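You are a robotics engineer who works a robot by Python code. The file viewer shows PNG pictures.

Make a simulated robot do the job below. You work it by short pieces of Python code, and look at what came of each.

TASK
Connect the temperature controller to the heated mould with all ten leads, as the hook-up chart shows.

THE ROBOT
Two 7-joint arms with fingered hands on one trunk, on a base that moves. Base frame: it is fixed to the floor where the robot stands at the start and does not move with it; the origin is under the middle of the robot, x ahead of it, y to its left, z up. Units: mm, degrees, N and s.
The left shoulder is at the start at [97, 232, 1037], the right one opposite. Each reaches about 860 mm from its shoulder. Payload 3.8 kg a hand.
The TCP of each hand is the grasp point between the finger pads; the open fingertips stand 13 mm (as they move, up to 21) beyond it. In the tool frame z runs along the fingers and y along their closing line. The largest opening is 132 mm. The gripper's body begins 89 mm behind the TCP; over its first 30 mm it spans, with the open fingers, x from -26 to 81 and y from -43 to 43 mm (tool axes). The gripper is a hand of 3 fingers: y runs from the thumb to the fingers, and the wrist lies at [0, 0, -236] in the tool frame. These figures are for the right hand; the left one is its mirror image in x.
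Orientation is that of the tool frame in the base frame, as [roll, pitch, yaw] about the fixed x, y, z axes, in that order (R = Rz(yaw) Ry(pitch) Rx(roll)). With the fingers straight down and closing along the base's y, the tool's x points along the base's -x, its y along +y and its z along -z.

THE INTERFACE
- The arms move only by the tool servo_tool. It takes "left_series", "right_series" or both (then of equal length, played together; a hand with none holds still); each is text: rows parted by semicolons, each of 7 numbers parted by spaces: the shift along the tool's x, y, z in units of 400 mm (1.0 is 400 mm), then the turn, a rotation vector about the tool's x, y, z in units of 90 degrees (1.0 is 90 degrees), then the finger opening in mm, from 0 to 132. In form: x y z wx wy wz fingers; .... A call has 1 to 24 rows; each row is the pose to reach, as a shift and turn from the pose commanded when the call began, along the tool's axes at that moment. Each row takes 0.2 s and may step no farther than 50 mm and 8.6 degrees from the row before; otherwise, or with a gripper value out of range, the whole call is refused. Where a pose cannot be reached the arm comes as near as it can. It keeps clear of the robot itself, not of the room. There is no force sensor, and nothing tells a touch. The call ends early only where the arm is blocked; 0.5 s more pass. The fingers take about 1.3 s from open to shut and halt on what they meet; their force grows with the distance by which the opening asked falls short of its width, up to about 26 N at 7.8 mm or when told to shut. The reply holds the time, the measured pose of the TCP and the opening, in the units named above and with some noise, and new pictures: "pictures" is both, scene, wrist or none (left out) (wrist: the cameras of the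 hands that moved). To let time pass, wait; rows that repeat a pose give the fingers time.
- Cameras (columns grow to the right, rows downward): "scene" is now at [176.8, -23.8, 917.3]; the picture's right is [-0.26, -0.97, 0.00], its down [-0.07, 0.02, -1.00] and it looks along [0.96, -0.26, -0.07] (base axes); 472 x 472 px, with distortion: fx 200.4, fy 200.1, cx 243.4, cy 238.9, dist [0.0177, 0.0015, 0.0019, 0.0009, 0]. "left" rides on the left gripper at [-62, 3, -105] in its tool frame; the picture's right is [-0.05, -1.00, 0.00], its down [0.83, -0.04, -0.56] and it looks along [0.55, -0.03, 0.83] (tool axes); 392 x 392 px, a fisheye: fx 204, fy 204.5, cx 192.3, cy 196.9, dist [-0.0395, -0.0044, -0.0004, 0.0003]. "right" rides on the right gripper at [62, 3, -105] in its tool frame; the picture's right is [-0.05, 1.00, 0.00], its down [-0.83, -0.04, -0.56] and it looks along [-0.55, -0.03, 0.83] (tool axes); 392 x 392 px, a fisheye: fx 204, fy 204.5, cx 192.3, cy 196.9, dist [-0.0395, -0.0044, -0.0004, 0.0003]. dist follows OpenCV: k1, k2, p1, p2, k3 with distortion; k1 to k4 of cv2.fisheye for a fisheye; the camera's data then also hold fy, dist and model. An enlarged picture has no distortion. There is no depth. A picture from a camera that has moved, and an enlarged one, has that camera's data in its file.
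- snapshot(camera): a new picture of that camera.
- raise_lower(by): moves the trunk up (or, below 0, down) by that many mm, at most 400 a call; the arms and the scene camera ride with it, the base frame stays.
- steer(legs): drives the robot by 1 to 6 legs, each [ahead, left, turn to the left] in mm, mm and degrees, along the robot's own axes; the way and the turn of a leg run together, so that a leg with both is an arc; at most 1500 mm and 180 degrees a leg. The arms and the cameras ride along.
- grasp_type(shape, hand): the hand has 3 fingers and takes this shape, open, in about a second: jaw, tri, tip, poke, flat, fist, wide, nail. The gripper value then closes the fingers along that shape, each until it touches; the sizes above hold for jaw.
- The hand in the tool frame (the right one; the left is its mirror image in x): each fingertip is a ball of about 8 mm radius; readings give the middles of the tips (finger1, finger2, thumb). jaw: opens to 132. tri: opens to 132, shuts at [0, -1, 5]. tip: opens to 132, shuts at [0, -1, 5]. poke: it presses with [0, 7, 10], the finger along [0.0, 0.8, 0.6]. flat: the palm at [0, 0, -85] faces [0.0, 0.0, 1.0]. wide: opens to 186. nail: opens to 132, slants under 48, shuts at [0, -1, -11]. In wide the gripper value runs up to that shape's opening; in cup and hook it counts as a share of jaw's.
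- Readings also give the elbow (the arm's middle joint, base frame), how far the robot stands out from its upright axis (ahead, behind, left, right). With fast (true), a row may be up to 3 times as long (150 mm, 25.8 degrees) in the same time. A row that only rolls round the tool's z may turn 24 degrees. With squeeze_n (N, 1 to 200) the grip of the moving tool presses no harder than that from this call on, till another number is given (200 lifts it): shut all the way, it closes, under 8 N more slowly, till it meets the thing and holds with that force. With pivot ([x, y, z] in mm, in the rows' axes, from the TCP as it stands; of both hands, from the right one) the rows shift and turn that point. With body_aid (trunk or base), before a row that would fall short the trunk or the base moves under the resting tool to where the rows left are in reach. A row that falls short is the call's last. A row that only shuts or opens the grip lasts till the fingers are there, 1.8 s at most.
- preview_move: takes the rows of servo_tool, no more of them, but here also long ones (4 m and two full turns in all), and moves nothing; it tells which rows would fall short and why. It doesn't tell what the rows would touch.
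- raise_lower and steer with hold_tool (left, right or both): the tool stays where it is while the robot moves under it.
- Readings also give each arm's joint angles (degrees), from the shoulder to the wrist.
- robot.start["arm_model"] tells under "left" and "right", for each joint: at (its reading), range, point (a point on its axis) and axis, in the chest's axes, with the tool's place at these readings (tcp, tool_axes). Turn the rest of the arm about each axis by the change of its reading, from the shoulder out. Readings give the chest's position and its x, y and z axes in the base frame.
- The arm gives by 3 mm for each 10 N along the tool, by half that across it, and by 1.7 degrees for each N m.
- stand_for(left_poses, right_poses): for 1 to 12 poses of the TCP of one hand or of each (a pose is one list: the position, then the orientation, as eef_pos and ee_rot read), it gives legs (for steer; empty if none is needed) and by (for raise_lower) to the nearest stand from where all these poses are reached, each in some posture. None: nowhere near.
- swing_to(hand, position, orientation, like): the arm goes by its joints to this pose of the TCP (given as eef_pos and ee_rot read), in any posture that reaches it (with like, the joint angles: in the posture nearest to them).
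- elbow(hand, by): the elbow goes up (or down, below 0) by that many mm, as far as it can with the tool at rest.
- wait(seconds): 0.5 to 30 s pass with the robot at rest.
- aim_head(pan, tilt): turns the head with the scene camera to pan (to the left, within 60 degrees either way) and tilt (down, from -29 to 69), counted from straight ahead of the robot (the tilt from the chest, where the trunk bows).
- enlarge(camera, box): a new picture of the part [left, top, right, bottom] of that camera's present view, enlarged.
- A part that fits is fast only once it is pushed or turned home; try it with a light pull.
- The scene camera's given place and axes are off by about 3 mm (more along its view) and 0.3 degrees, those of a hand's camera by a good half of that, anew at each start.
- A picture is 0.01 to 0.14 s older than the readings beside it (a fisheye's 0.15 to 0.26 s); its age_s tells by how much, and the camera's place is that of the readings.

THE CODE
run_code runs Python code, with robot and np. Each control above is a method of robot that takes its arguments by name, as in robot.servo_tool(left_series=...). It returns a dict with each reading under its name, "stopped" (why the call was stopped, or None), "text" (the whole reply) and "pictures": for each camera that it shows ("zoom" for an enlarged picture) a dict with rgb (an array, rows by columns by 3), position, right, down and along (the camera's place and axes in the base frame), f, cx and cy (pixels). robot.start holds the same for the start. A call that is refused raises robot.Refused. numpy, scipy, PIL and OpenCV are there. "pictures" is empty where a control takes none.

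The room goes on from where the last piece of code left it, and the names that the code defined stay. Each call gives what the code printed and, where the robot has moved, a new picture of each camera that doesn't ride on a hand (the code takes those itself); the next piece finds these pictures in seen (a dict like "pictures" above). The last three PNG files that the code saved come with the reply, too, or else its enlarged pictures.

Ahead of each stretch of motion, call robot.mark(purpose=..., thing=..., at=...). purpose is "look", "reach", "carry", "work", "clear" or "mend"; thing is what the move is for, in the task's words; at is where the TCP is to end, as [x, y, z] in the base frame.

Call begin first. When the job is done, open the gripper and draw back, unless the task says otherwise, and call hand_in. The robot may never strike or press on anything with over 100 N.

Request:
begin()

```text
The code runs in /workdir/runs/start0.
t: 0.0
left_eef_pos: [367.3, -62.5, 987.4]
left_ee_rot: [-180.0, 0.0, -179.9]
left_width: 132.1
left_shape: jaw
left_fingertips: [[-11.3, 74.1, 4.7], [11.8, 73.6, 5.3], [-0.5, -74.7, 4.7]]
left_joint angles: [137.3, 33.7, -62.0, 100.9, -68.1, 102.8, 12.5]
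left_elbow: [403.4, 226.1, 1146.5]
right_eef_pos: [359.8, -363.6, 987.3]
right_ee_rot: [179.9, 0.0, -179.9]
right_width: 132.1
right_shape: jaw
right_fingertips: [[11.2, 73.6, 5.0], [-11.7, 73.7, 4.9], [0.1, -74.8, 3.9]]
right_joint angles: [40.9, 105.3, 24.9, 118.0, 119.0, -111.9, -43.0]
right_elbow: [158.8, -542.2, 1099.0]
trunk travel left (down, up): [-325.0, 157.0]
robot x, y, heading: [-0.3, -1.3, 0.4]
stands out: [470.0, 283.0, 305.0, 615.0]
chest position: [51.8, -1.0, 1025.2]
chest axes: [[0.8578, 0.0, -0.514], [0.0, 1.0, 0.0], [0.514, 0.0, 0.8578]]
head pan, tilt: [-15.1, 4.0]
at 0 s; pictures: scene
```

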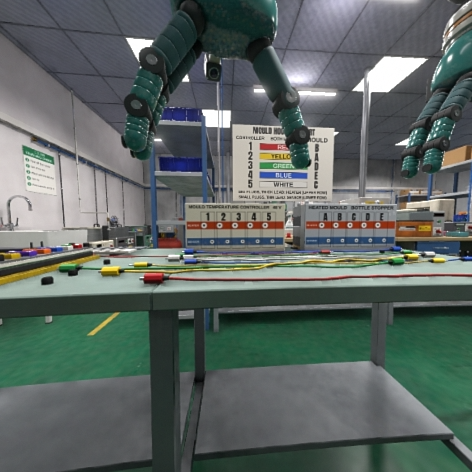

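```python
import json
print({k:v for k,v in robot.start.items() if k not in('pictures','text')})
from PIL import Image
def save(p,name,scale=1):
    im=Image.fromarray(p['rgb'])
    if scale!=1: im=im.resize((int(im.width*scale),int(im.height*scale)),Image.LANCZOS)
    im.save(name)
r=robot.enlarge(camera='scene',box=[225,115,345,235]); save(r['pictures']['zoom'],'a.png')
print({k:v for k,v in r['pictures']['zoom'].items() if k!='rgb'}, r['pictures']['zoom']['rgb'].shape)
r=robot.enlarge(camera='scene',box=[175,175,295,295]); save(r['pictures']['zoom'],'b.png')
r=robot.enlarge(camera='scene',box=[290,175,410,295]); save(r['pictures']['zoom'],'c.png')
```

```text
{'stopped': None, 't': 0.0, 'left_eef_pos': [367.3, -62.5, 987.4], 'left_ee_rot': [-180.0, 0.0, -179.9], 'left_width': 132.1, 'left_shape': 'jaw', 'left_fingertips': [[-11.3, 74.1, 4.7], [11.8, 73.6, 5.3], [-0.5, -74.7, 4.7]], 'left_joint angles': [137.3, 33.7, -62.0, 100.9, -68.1, 102.8, 12.5], 'left_elbow': [403.4, 226.1, 1146.5], 'right_eef_pos': [359.8, -363.6, 987.3], 'right_ee_rot': [179.9, 0.0, -179.9], 'right_width': 132.1, 'right_shape': 'jaw', 'right_fingertips': [[11.2, 73.6, 5.0], [-11.7, 73.7, 4.9], [0.1, -74.8, 3.9]], 'right_joint angles': [40.9, 105.3, 24.9, 118.0, 119.0, -111.9, -43.0], 'right_elbow': [158.8, -542.2, 1099.0], 'trunk travel left (down, up)': [-325.0, 157.0], 'robot x, y, heading': [-0.3, -1.3, 0.4], 'stands out': [470.0, 283.0, 305.0, 615.0], 'chest position': [51.8, -1.0, 1025.2], 'chest axes': [[0.8578, 0.0, -0.514], [0.0, 1.0, 0.0], [0.514, 0.0, 0.8578]], 'head pan, tilt': [-15.1, 4.0], 'arm_model': {'left': {'at': [137.31, 33.68, -62.03, 100.87, -68.11, 102.81, 12.5], 'range': [[-66.0, 170.0], [-23.0, 147.0], [-147.0, 147.0], [2.0, 144.0], [-164.0, 164.0], [-115.0, 115.0], [-172.0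, 172.0]], 'point': [[20.0, 173.9, 0.0], [33.8, 232.4, 33.8], [96.7, 238.5, 107.0], [238.3, 224.4, 284.7], [228.2, 130.2, 315.9], [168.6, -62.5, 332.6], [196.9, -62.5, 285.4]], 'axis': [[0.0, -0.9553, -0.2955], [-0.735, -0.2004, 0.6478], [-0.6502, -0.0629, -0.7572], [0.7394, -0.2817, -0.6115], [0.2943, 0.9521, -0.0827], [0.8376, -0.2153, 0.5021], [-0.5141, 0.0005, 0.8577]], 'slides': [False, False, False, False, False, False, False], 'tcp': [290.1, -62.6, 129.9], 'tool_axes': [[-0.8577, -0.0011, -0.5141], [-0.0007, 1.0, -0.001], [0.5141, -0.0005, -0.8577]]}, 'right': {'at': [40.87, 105.27, 24.94, 118.02, 118.95, -111.89, -43.05], 'range': [[-66.0, 170.0], [-23.0, 147.0], [-147.0, 147.0], [2.0, 144.0], [-164.0, 164.0], [-115.0, 115.0], [-172.0, 172.0]], 'point': [[20.0, -173.9, 0.0], [33.4, -241.4, 4.8], [35.5, -334.5, 31.0], [52.5, -544.1, 118.1], [92.3, -501.1, 198.8], [163.4, -363.9, 329.4], [191.7, -363.9, 282.3]], 'axis': [[0.0, -0.9553, 0.2955], [-0.7561, -0.1934, -0.6252], [0.0219, -0.9623, 0.2712], [-0.9119, 0.092, 0.4], [0.3516, 0.6781, 0.6455], [0.6268, -0.6826, 0.3757], [0.5141, 0.0, -0.8577]], 'slides': [False, False, False, False, False, False, False], 'tcp': [284.9, -363.9, 126.7], 'tool_axes': [[-0.8577, 0.0, -0.5141], [0.0, 1.0, 0.0], [0.5141, 0.0, -0.8577]]}}}
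{'position': array([176.8, -23.8, 917.3]), 'right': array([-0.2605, -0.9655,  0.    ]), 'down': array([-0.0673,  0.0182, -0.9976]), 'along': array([ 0.9631, -0.2598, -0.0697]), 'f': 789.9, 'cx': 73.2, 'cy': 487.1, 'age_s': 0.02} (472, 472, 3)
at 0 s; pictures: a.png, b.png, c.png
```

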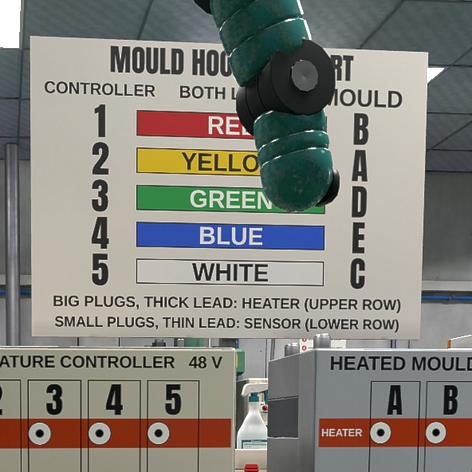

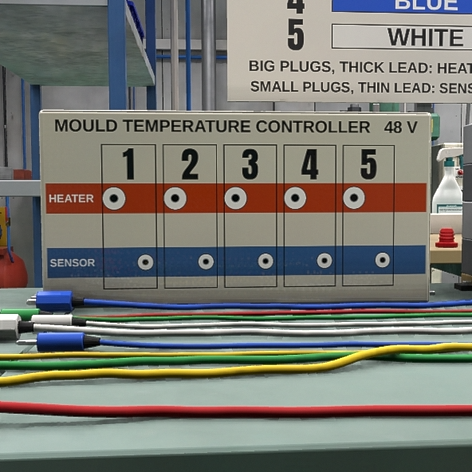

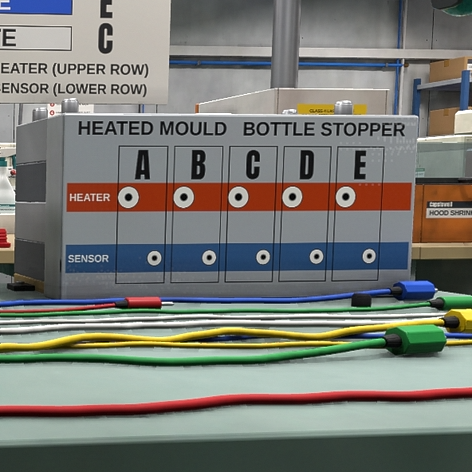

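```python
r=robot.snapshot(camera='left'); L0=r['pictures']['left']; save(L0,'a.png',2)
print({k:v for k,v in L0.items() if k!='rgb'})
r=robot.snapshot(camera='right'); R0=r['pictures']['right']; save(R0,'b.png',2)
print({k:v for k,v in R0.items() if k!='rgb'})
r=robot.snapshot(camera='scene'); S0=r['pictures']['scene']; save(S0,'c.png',2)
print({k:v for k,v in S0.items() if k!='rgb'})
print(r['text'])
```

```text
{'position': array([ 429.5,  -58.9, 1092.2]), 'right': array([ 0.0518, -0.9987,  0.0019]), 'down': array([-0.8307, -0.0422,  0.5551]), 'along': array([-0.5542, -0.0303, -0.8318]), 'f': 204.0, 'cx': 192.3, 'cy': 196.9, 'fy': 204.5, 'dist': array([-0.0395, -0.0044, -0.0004,  0.0003]), 'model': 'fisheye', 'age_s': 0.253}
{'position': array([ 298.6, -360.6, 1092.7]), 'right': array([ 5.310e-02,  9.985e-01, -1.000e-04]), 'down': array([ 0.8305, -0.0441,  0.5553]), 'along': array([ 0.5545, -0.0296, -0.8317]), 'f': 204.0, 'cx': 192.3, 'cy': 196.9, 'fy': 204.5, 'dist': array([-0.0395, -0.0044, -0.0004,  0.0003]), 'model': 'fisheye', 'age_s': 0.246}
{'position': array([176.8, -23.8, 917.3]), 'right': array([-0.2605, -0.9655,  0.    ]), 'down': array([-0.0673,  0.0182, -0.9976]), 'along': array([ 0.9631, -0.2598, -0.0697]), 'f': 200.4, 'cx': 243.4, 'cy': 238.9, 'fy': 200.1, 'dist': array([0.0177, 0.0015, 0.0019, 0.0009, 0.    ]), 'model': 'radial', 'age_s': 0.02}
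taken
at 0 s; pictures: a.png, b.png, c.png
```

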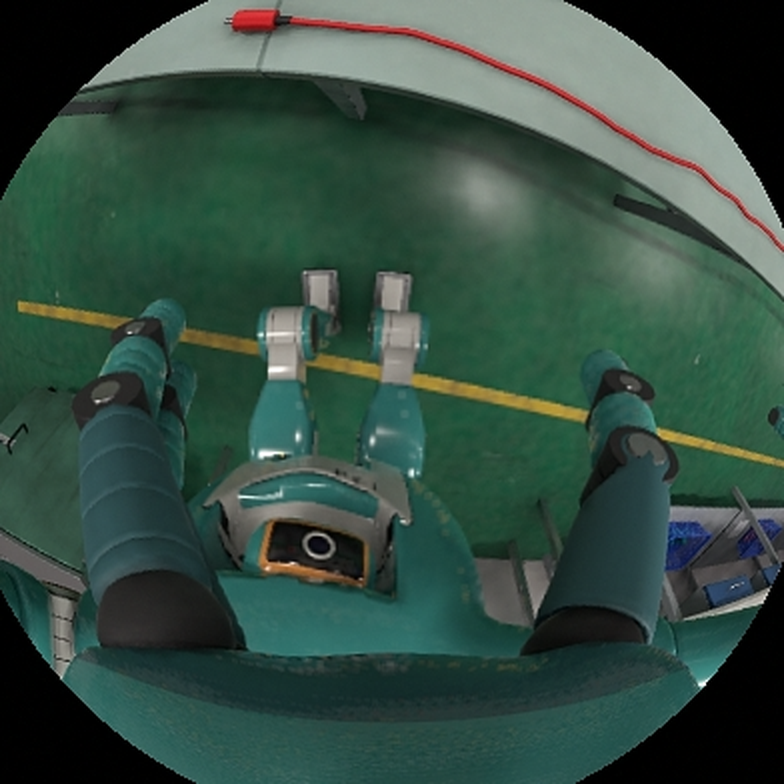

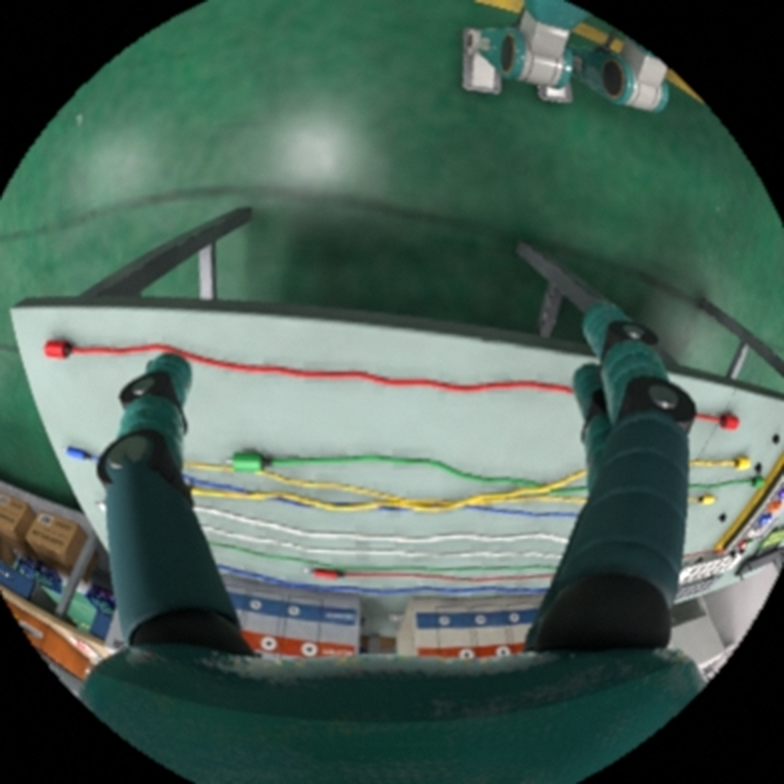

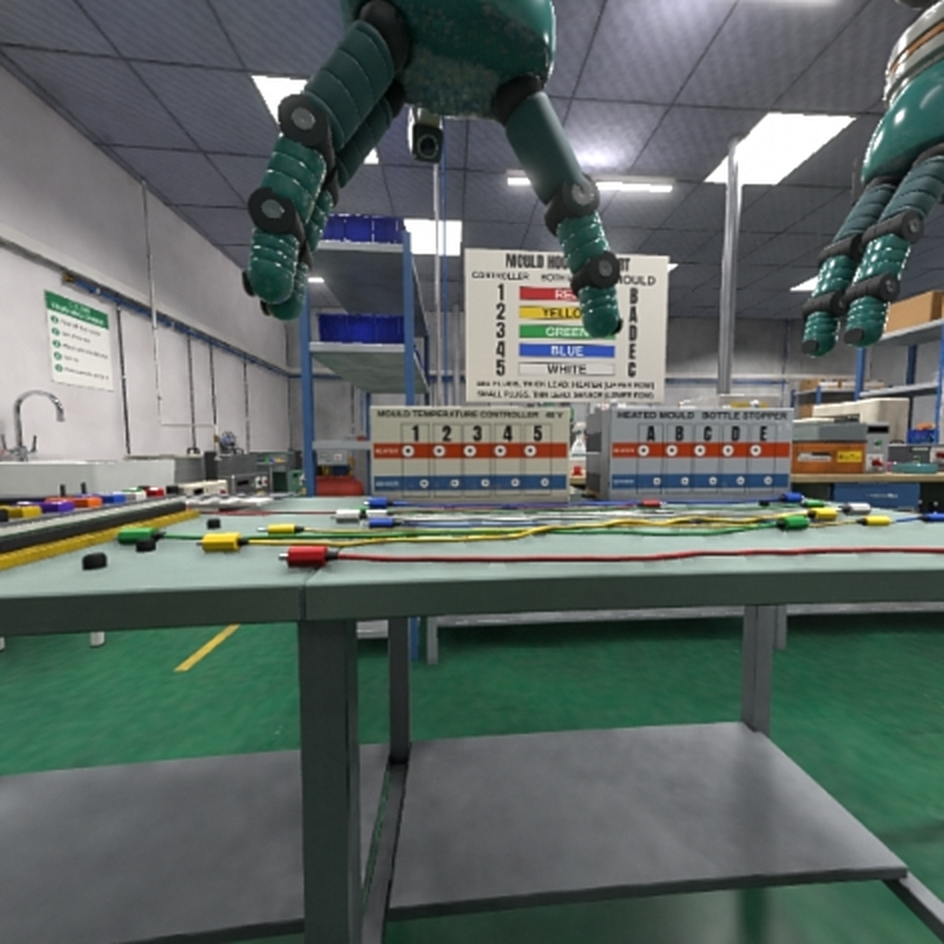

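```python
import cv2
from scipy.spatial.transform import Rotation as Rot
np.set_printoptions(precision=1,suppress=True,linewidth=150)
def camR(p): 
    M=np.array([p['right'],p['down'],p['along']]).T
    U,_,Vt=np.linalg.svd(M); return U@Vt
def Kof(p): return np.array([[p['f'],0,p['cx']],[0,p.get('fy',p['f']),p['cy']],[0,0,1.]])
def ray(p,u,v):
    m=p.get('model'); pt=np.array([[[u,v]]],float)
    if m=='fisheye':
        x=(u-p['cx'])/p['f']; y=(v-p['cy'])/p['fy']; td=np.hypot(x,y); th=td; k=p['dist']
        for _ in range(20): th=td/(1+k[0]*th**2+k[1]*th**4+k[2]*th**6+k[3]*th**8)
        d=np.array([np.sin(th)*x/max(td,1e-9),np.sin(th)*y/max(td,1e-9),np.cos(th)])
    elif m=='radial':
        x,y=cv2.undistortPoints(pt,Kof(p),np.array(p['dist']))[0,0]; d=np.array([x,y,1])
    else:
        d=np.array([(u-p['cx'])/p['f'],(v-p['cy'])/p.get('fy',p['f']),1])
    d=camR(p)@d; return np.array(p['position'],float),d/np.linalg.norm(d)
def proj(p,X):
    X=np.atleast_2d(np.array(X,float)); c=(X-p['position'])@camR(p); m=p.get('model')
    if m=='fisheye':
        r=np.hypot(c[:,0],c[:,1]); th=np.arctan2(r,c[:,2]); k=p['dist']
        td=th*(1+k[0]*th**2+k[1]*th**4+k[2]*th**6+k[3]*th**8); r=np.maximum(r,1e-9)
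        o=np.c_[p['f']*td*c[:,0]/r+p['cx'],p['fy']*td*c[:,1]/r+p['cy']]
    elif m=='radial':
        o=cv2.projectPoints(c.reshape(-1,1,3),np.zeros(3),np.zeros(3),Kof(p),np.array(p['dist']))[0][:,0]
    else:
        o=np.c_[p['f']*c[:,0]/c[:,2]+p['cx'],p.get('fy',p['f'])*c[:,1]/c[:,2]+p['cy']]
    return o if len(o)>1 else o[0]
def tri(*obs):
    A=np.zeros((3,3));b=np.zeros(3);rs=[]
    for p,u,v in obs:
        o,d=ray(p,u,v); M=np.eye(3)-np.outer(d,d); A+=M;b+=M@o; rs.append((o,d))
    X=np.linalg.solve(A,b)
    return X,[round(float(np.linalg.norm(np.cross(X-o,d))),1) for o,d in rs]
def onz(p,u,v,z):
    o,d=ray(p,u,v); return o+d*(z-o[2])/d[2]
def onplane(p,u,v,P,n):
    o,d=ray(p,u,v); return o+d*np.dot(P-o,n)/np.dot(d,n)
def zoom(cam,box,name=None,scale=2):
    p=robot.enlarge(camera=cam,box=[int(b) for b in box])['pictures']['zoom']
    if name: save(p,name,scale)
    return p
h=lambda a:(a-0.5)/2
print('red plug L',tri((S0,h(307),h(556)),(R0,h(728),h(422)),(L0,h(254),h(20))))
print('green big R',tri((S0,h(793),h(523)),(R0,h(247),h(462))))
print('red small R',tri((S0,h(651),h(504)),(R0,h(325),h(573))))
print('yel big L',tri((S0,h(220),h(542)),(R0,h(742),h(463))))
print('heater A',tri((S0,h(645),h(451)),(R0,h(348),h(651))))
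print('heater C',tri((S0,h(701),h(451)),(R0,h(269),h(644))))
Z1=zoom('right',[80,220,230,370],'a.png')
Z2=zoom('right',[190,220,340,370],'b.png')
```

```text
red plug L (array([537.3,  33.2, 827.2]), [3.0, 1.1, 2.3])
green big R (array([ 543.5, -501.2,  830.2]), [1.4, 1.4])
red small R (array([ 743. , -458.5,  827.1]), [2.5, 2.5])
yel big L (array([618.9, 125.8, 827.1]), [1.4, 1.4])
heater A (array([ 738.4, -430.6,  925.1]), [11.0, 11.0])
heater C (array([ 721.6, -519. ,  926.6]), [13.6, 13.6])
at 0 s; pictures: a.png, b.png
```

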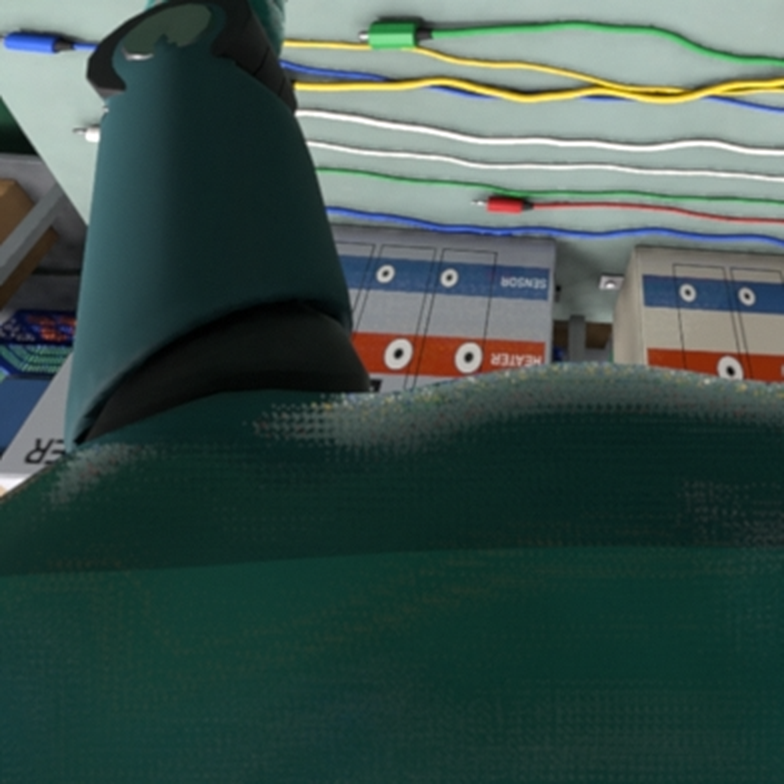

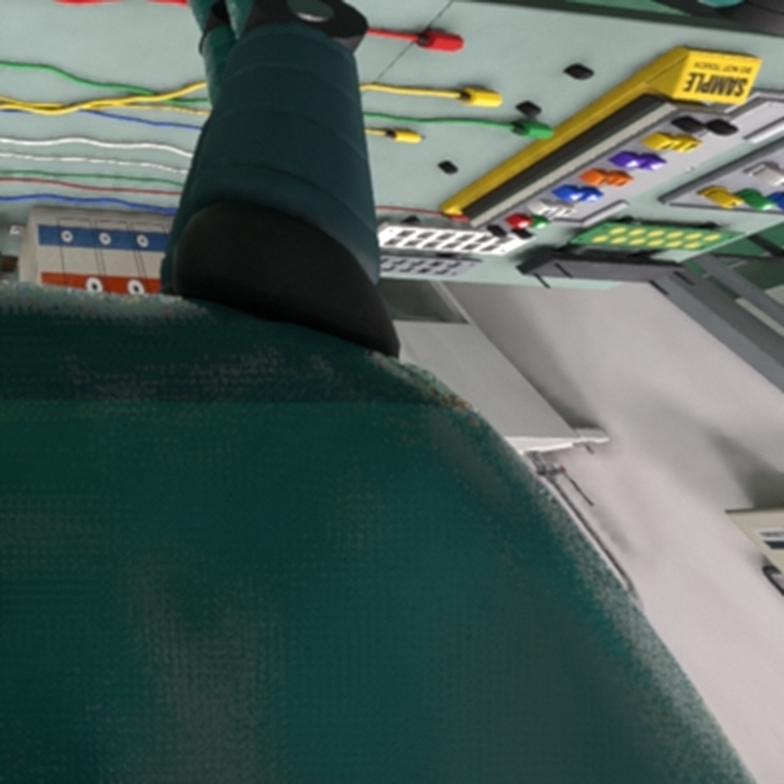

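```python
ZC0=zoom('scene',[194,190,274,270],'a.png')
ZM0=zoom('scene',[312,190,392,270],'b.png')
ZL0=zoom('scene',[50,200,210,360],'c.png')
ZR0=zoom('scene',[372,210,472,310])
```

```text
at 0 s; pictures: a.png, b.png, c.png
```

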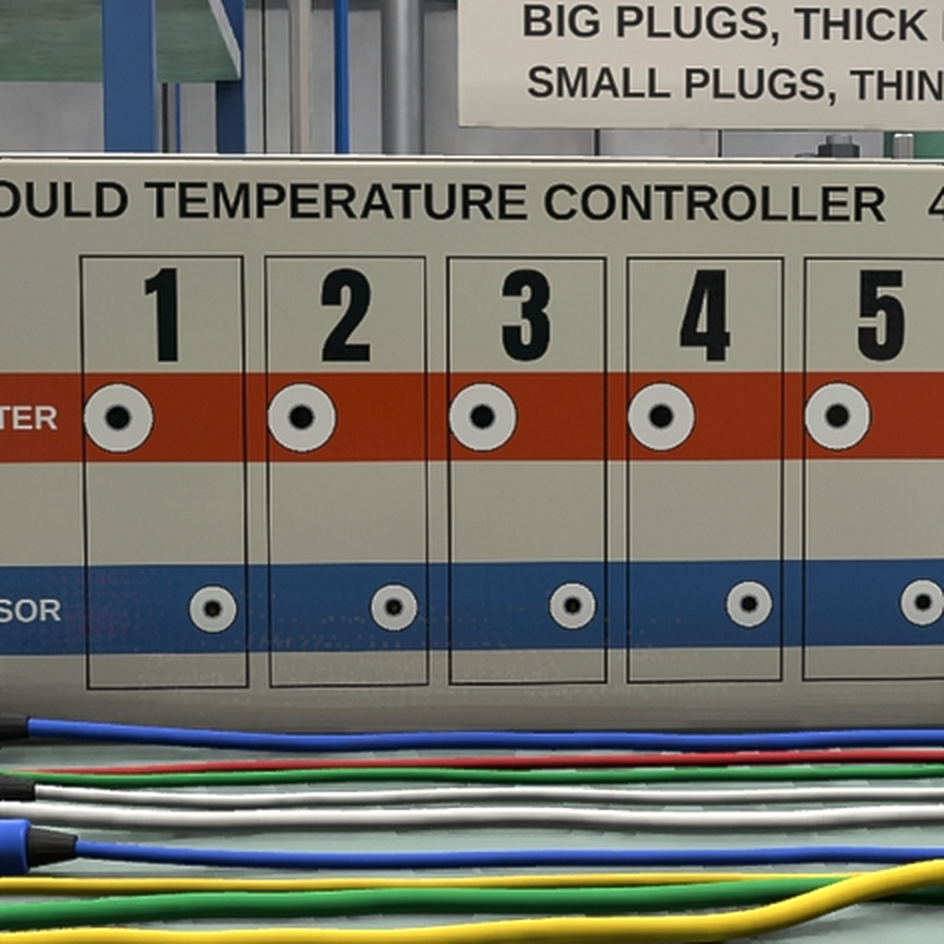

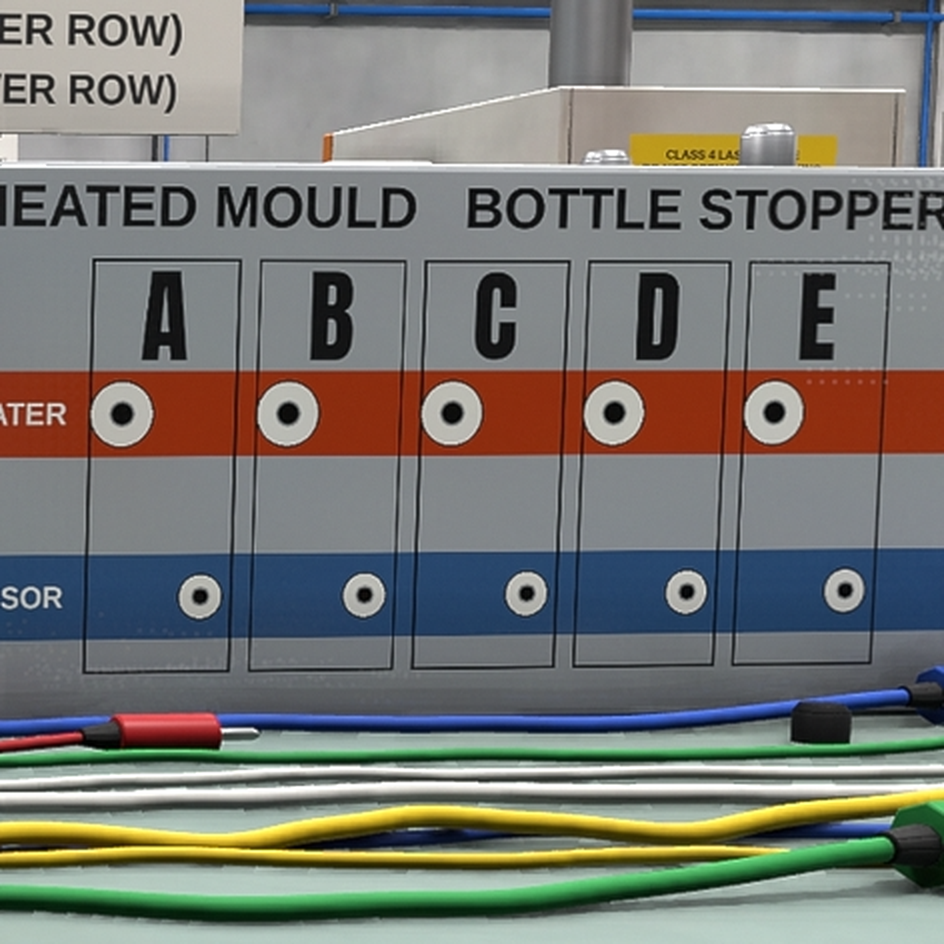

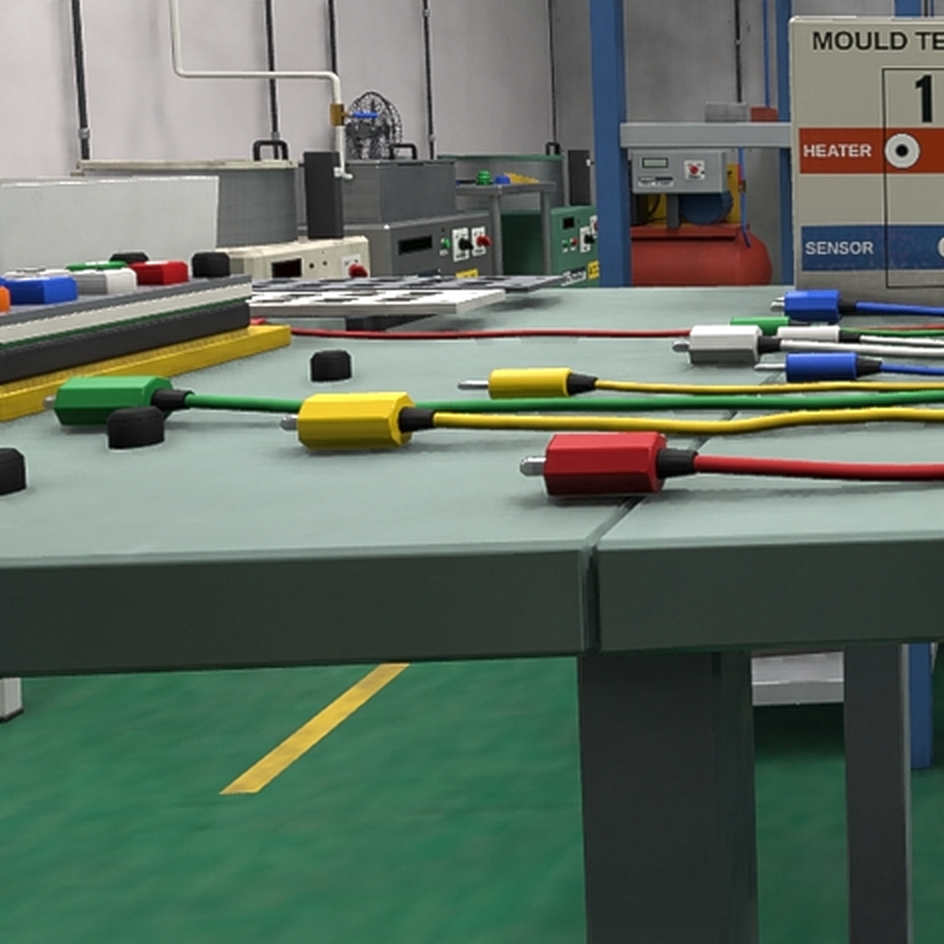

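```python
robot.mark(purpose='look',thing='the ten leads',at=[367,-62,1137])
r=robot.raise_lower(by=150); print(r['text'])
r=robot.aim_head(pan=-15,tilt=25); print(r['text'])
S1=r['pictures']['scene']; save(S1,'a.png',2); print({k:v for k,v in S1.items() if k!='rgb'})
```

```text
t: 2.5
left_eef_pos: [369.3, -62.5, 1135.0]
left_ee_rot: [179.7, -0.3, -180.0]
left_width: 132.1
left_shape: jaw
left_fingertips: [[-11.3, 74.1, 4.7], [11.8, 73.6, 5.3], [-0.5, -74.7, 4.7]]
left_joint angles: [114.2, 28.1, -62.6, 89.8, -72.4, 102.5, 0.0]
left_elbow: [341.7, 222.1, 1299.6]
right_eef_pos: [363.3, -364.2, 1134.6]
right_ee_rot: [179.9, -0.2, -179.9]
right_width: 132.1
right_shape: jaw
right_fingertips: [[11.2, 73.6, 5.0], [-11.7, 73.7, 4.9], [0.1, -74.8, 3.9]]
right_joint angles: [-5.6, 132.8, 23.4, 105.3, 131.2, -83.0, -64.6]
right_elbow: [82.3, -475.2, 1389.7]
trunk travel left (down, up): [-475.0, 7.0]
robot x, y, heading: [-0.2, -1.3, 0.4]
stands out: [456.0, 280.0, 309.0, 552.0]
chest position: [-9.9, -0.1, 1177.0]
chest axes: [[0.9872, 0.0001, -0.1594], [-0.0001, 1.0, 0.0002], [0.1594, -0.0002, 0.9872]]
head pan, tilt: [-15.1, 4.0]
t: 3.7
left_eef_pos: [366.6, -62.0, 1136.5]
left_ee_rot: [179.8, 0.0, -179.9]
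left_width: 132.1
left_shape: jaw
left_fingertips: [[-11.3, 74.1, 4.7], [11.8, 73.6, 5.3], [-0.5, -74.7, 4.7]]
left_joint angles: [114.4, 28.1, -62.6, 89.8, -72.4, 102.6, 0.0]
left_elbow: [339.2, 223.6, 1302.3]
right_eef_pos: [361.0, -364.6, 1137.2]
right_ee_rot: [179.9, -0.1, -179.9]
right_width: 132.1
right_shape: jaw
right_fingertips: [[11.2, 73.6, 5.0], [-11.7, 73.7, 4.9], [0.1, -74.8, 3.9]]
right_joint angles: [-5.3, 132.6, 23.3, 105.4, 131.1, -83.0, -64.4]
right_elbow: [82.9, -474.0, 1389.2]
trunk travel left (down, up): [-475.0, 7.0]
robot x, y, heading: [-0.3, -1.3, 0.4]
stands out: [454.0, 280.0, 309.0, 552.0]
chest position: [-10.4, 0.5, 1177.8]
chest axes: [[0.9876, 0.0, -0.1571], [0.0, 1.0, 0.0], [0.1571, 0.0, 0.9876]]
head pan, tilt: [-15.1, 25.0]
{'position': array([ 197. ,  -24. , 1066.4]), 'right': array([-0.3, -1. ,  0. ]), 'down': array([-0.4,  0.1, -0.9]), 'along': array([ 0.9, -0.2, -0.4]), 'f': 200.4, 'cx': 243.4, 'cy': 238.9, 'fy': 200.1, 'dist': array([0., 0., 0., 0., 0.]), 'model': 'radial', 'age_s': 0.025}
at 4 s; pictures: scene, a.png
```

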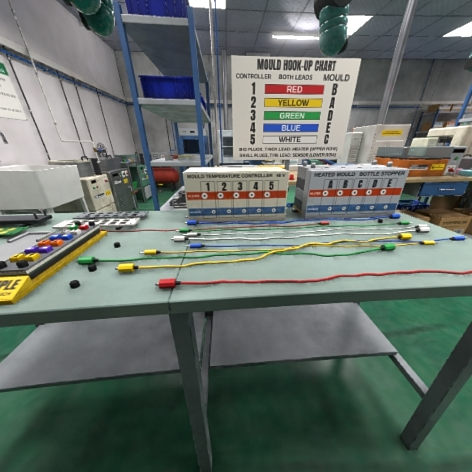

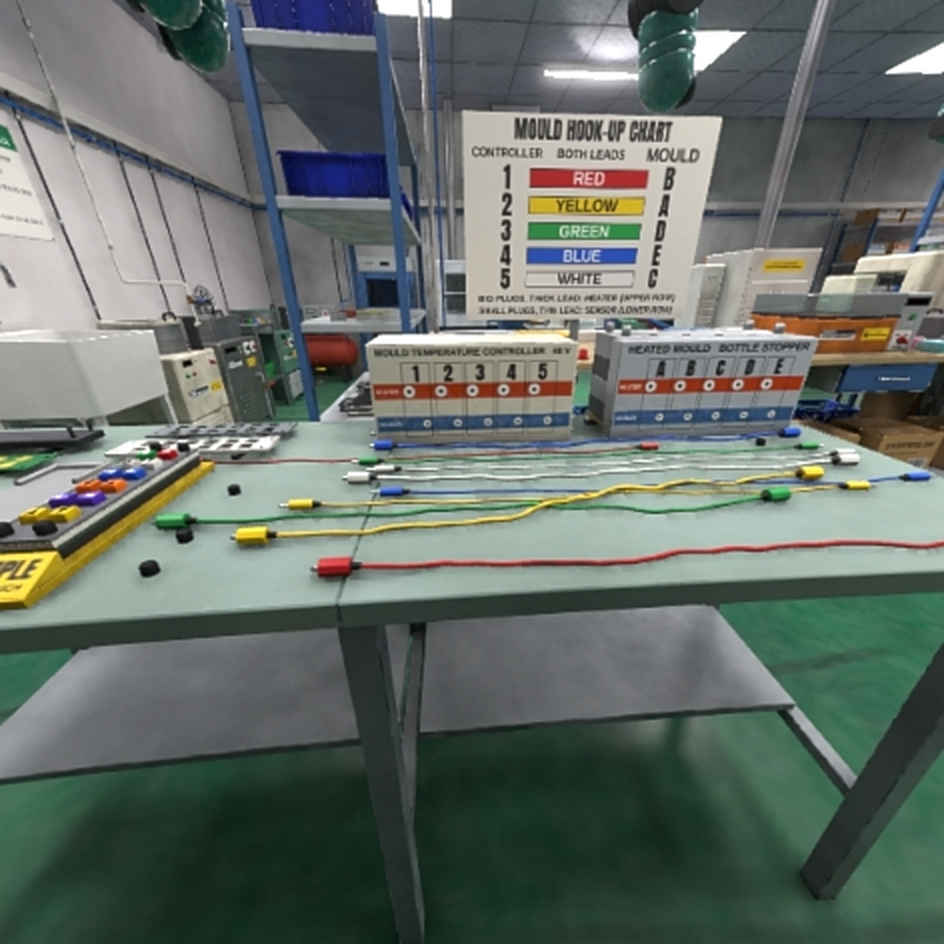

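```python
ZC1=zoom('scene',[194,160,274,240])
ZM1=zoom('scene',[312,160,392,240])
ZL1=zoom('scene',[65,190,215,340],'a.png')
ZR1=zoom('scene',[312,170,472,330],'b.png')
r=robot.snapshot(camera='right'); R1=r['pictures']['right']; save(R1,'c.png',2.5)
r=robot.snapshot(camera='left'); L1=r['pictures']['left']
```

```text
at 4 s; pictures: a.png, b.png, c.png
```

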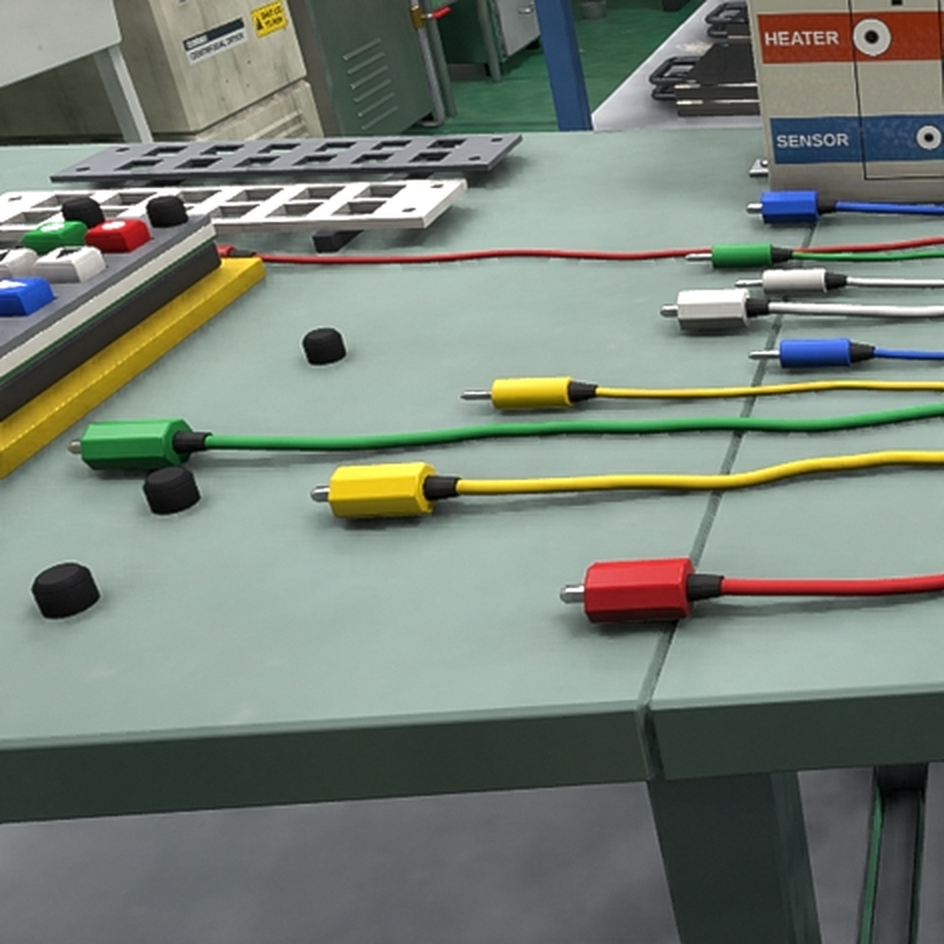

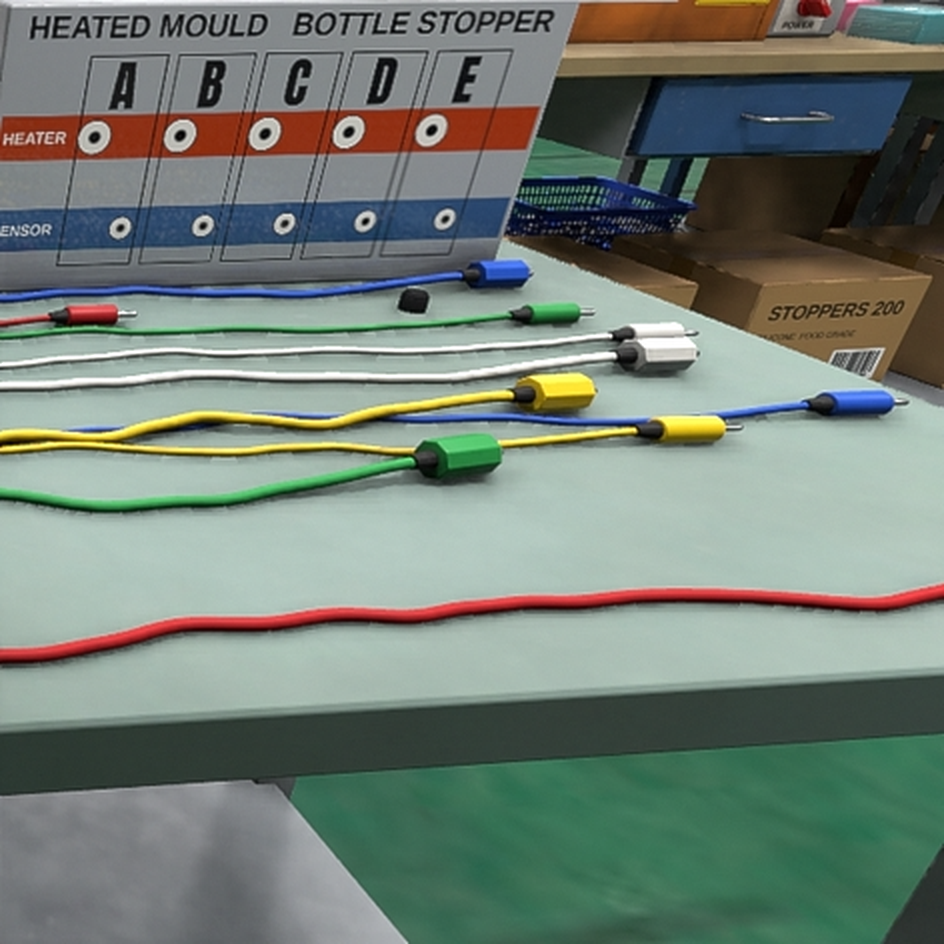

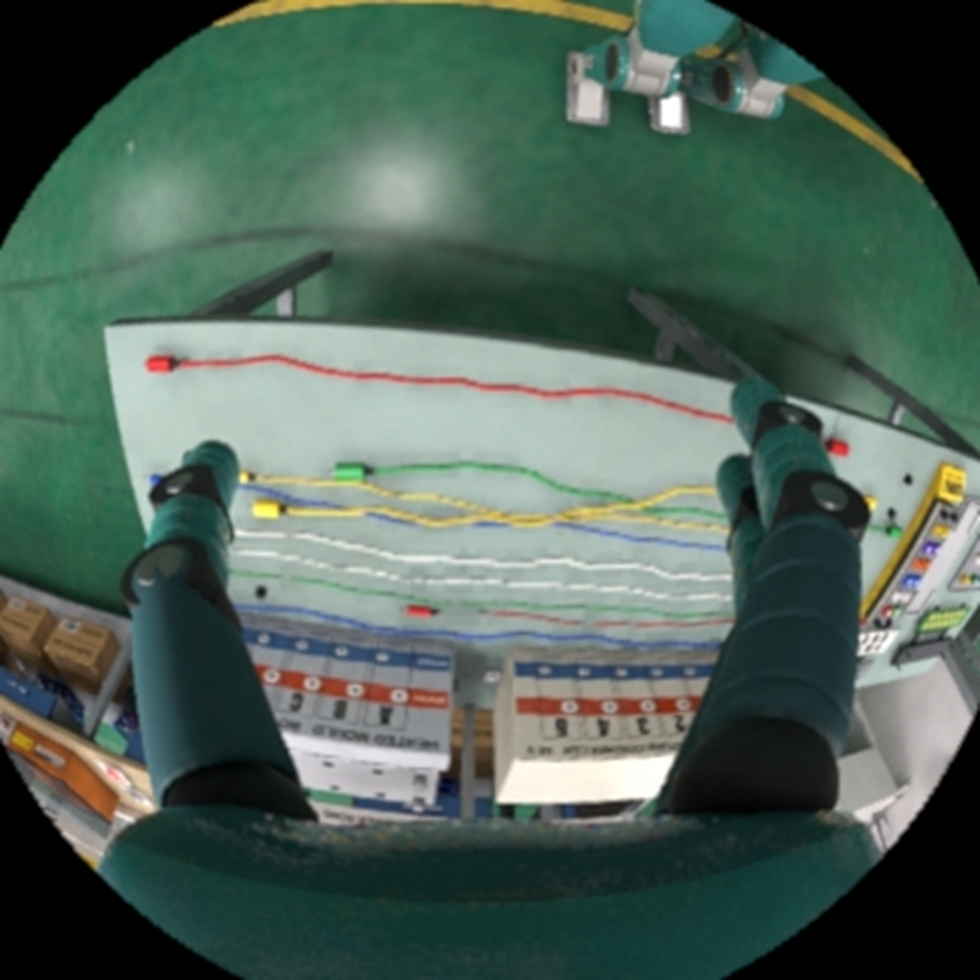

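```python
from scipy import ndimage as ndi
def rings(p,minA=30):
    im=p['rgb'].astype(float); mn=im.min(2); mx=im.max(2)
    out=[]
    wh=(mn>0.62*np.percentile(mn,99.5))&((mx-mn)<40)
    lab,n=ndi.label(wh)
    for i,s in enumerate(ndi.find_objects(lab)):
        m=lab[s]==i+1
        hh,ww=m.shape
        if m.sum()<minA or max(hh,ww)>150 or max(hh,ww)/min(hh,ww)>2.2: continue
        f=ndi.binary_fill_holes(m)
        hole=f&~m
        if hole.sum()<4 or f.sum()<0.62*hh*ww or hole.sum()>0.45*f.sum(): continue
        cy,cx=ndi.center_of_mass(f); hy,hx=ndi.center_of_mass(hole)
        if np.hypot(cx-hx,cy-hy)>0.12*ww: continue
        out.append((cx+s[1].start,cy+s[0].start,np.sqrt(f.sum()/np.pi),hx+s[1].start,hy+s[0].start,np.sqrt(hole.sum()/np.pi)))
    return np.array(out)
for nm,p in (('C0',ZC0),('C1',ZC1),('M0',ZM0),('M1',ZM1)):
    print(nm);print(rings(p))
save(ZC1,'a.png',2);save(ZM1,'b.png',2)
def topview(p,z,x0=400,x1=1000,y0=-900,y1=400,s=1.0):
    xs=np.arange(x1,x0,-1/s); ys=np.arange(y1,y0,-1/s)
    X,Y=np.meshgrid(xs,ys,indexing='ij'); uv=proj(p,np.c_[X.ravel(),Y.ravel(),np.full(X.size,z)]).astype(np.float32)
    im=cv2.remap(p['rgb'],uv[:,0].reshape(X.shape),uv[:,1].reshape(X.shape),cv2.INTER_CUBIC)
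    for x in range((x0//100+1)*100,x1,100): cv2.line(im,(0,int((x1-x)*s)),(15,int((x1-x)*s)),(255,0,255),1); cv2.putText(im,str(x),(16,int((x1-x)*s)+4),0,0.4,(255,0,255))
    for y in range((y0//100+1)*100,y1,100): cv2.line(im,(int((y1-y)*s),0),(int((y1-y)*s),15),(255,0,255),1); cv2.putText(im,str(y),(int((y1-y)*s)-12,27),0,0.4,(255,0,255))
    return im
Image.fromarray(np.vstack([topview(S1,824,300),topview(R1,824,300)])).save('c.png')
```

```text
C0
[[ 58.6 208.4  16.5  58.4 208.3   7.4]
 [150.4 208.3  16.3 150.2 208.2   7.1]
 [240.8 208.   16.2 240.6 207.9   7. ]
 [330.2 207.8  16.1 330.1 207.7   7. ]
 [418.2 207.5  15.9 418.1 207.6   6.9]
 [460.9 300.6  10.6 461.2 300.8   5.3]
 [373.9 300.4  10.1 373.9 301.6   5.5]]
C1
[[430.4 202.8  16.3 430.3 202.9   7. ]
 [339.9 204.5  16.4 339.7 204.6   7.2]
 [248.2 206.6  16.6 248.2 206.6   7.4]
 [155.7 208.4  16.7 155.2 208.5   7.5]
 [ 64.5 213.6  13.8  62.8 211.1   8.6]
 [382.2 296.9  10.6 382.8 298.3   6. ]
 [294.1 299.5  10.6 294.  301.4   6.4]]
M0
[[ 61.7  32.5  49.9  48.3  30.   23.3]
 [143.4 206.4  15.3 143.7 206.3   6.4]
 [225.4 206.2  15.1 225.7 206.2   6.4]
 [306.5 206.   15.  306.6 205.9   6.3]
 [386.4 205.8  14.8 386.7 205.6   6.1]
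 [ 60.3 206.7  15.4  60.7 206.6   6.5]
 [421.7 294.6   9.7 422.1 294.7   4.7]
 [262.7 296.2  10.2 262.9 296.3   4.7]
 [342.7 295.5  10.  343.  295.6   4.8]
 [181.5 296.9  10.3 181.9 297.    4.8]
 [ 99.5 297.8  10.3  99.7 297.7   5. ]]
M1
[[417.6 188.2  15.2 418.  188.2   6.3]
 [335.1 190.   15.4 335.2 190.    6.5]
 [251.7 191.6  15.6 251.8 191.9   6.5]
 [167.1 193.5  15.7 167.4 193.5   6.6]
 [ 81.5 195.3  15.9  81.8 195.4   6.7]
 [ 47.8 194.3   4.3  48.  193.5   2.5]
 [431.2 276.8   9.7 431.5 277.    4.7]
 [351.6 279.1   9.8 351.9 279.1   4.6]
 [271.3 281.2  10.  271.5 281.2   4.7]
 [189.8 283.4  10.1 189.9 283.7   4.7]
 [107.5 285.6  10.1 107.6 285.7   4.8]
 [ 33.4 286.2   4.1  33.9 285.6   2.3]]
at 4 s; pictures: a.png, b.png, c.png
```

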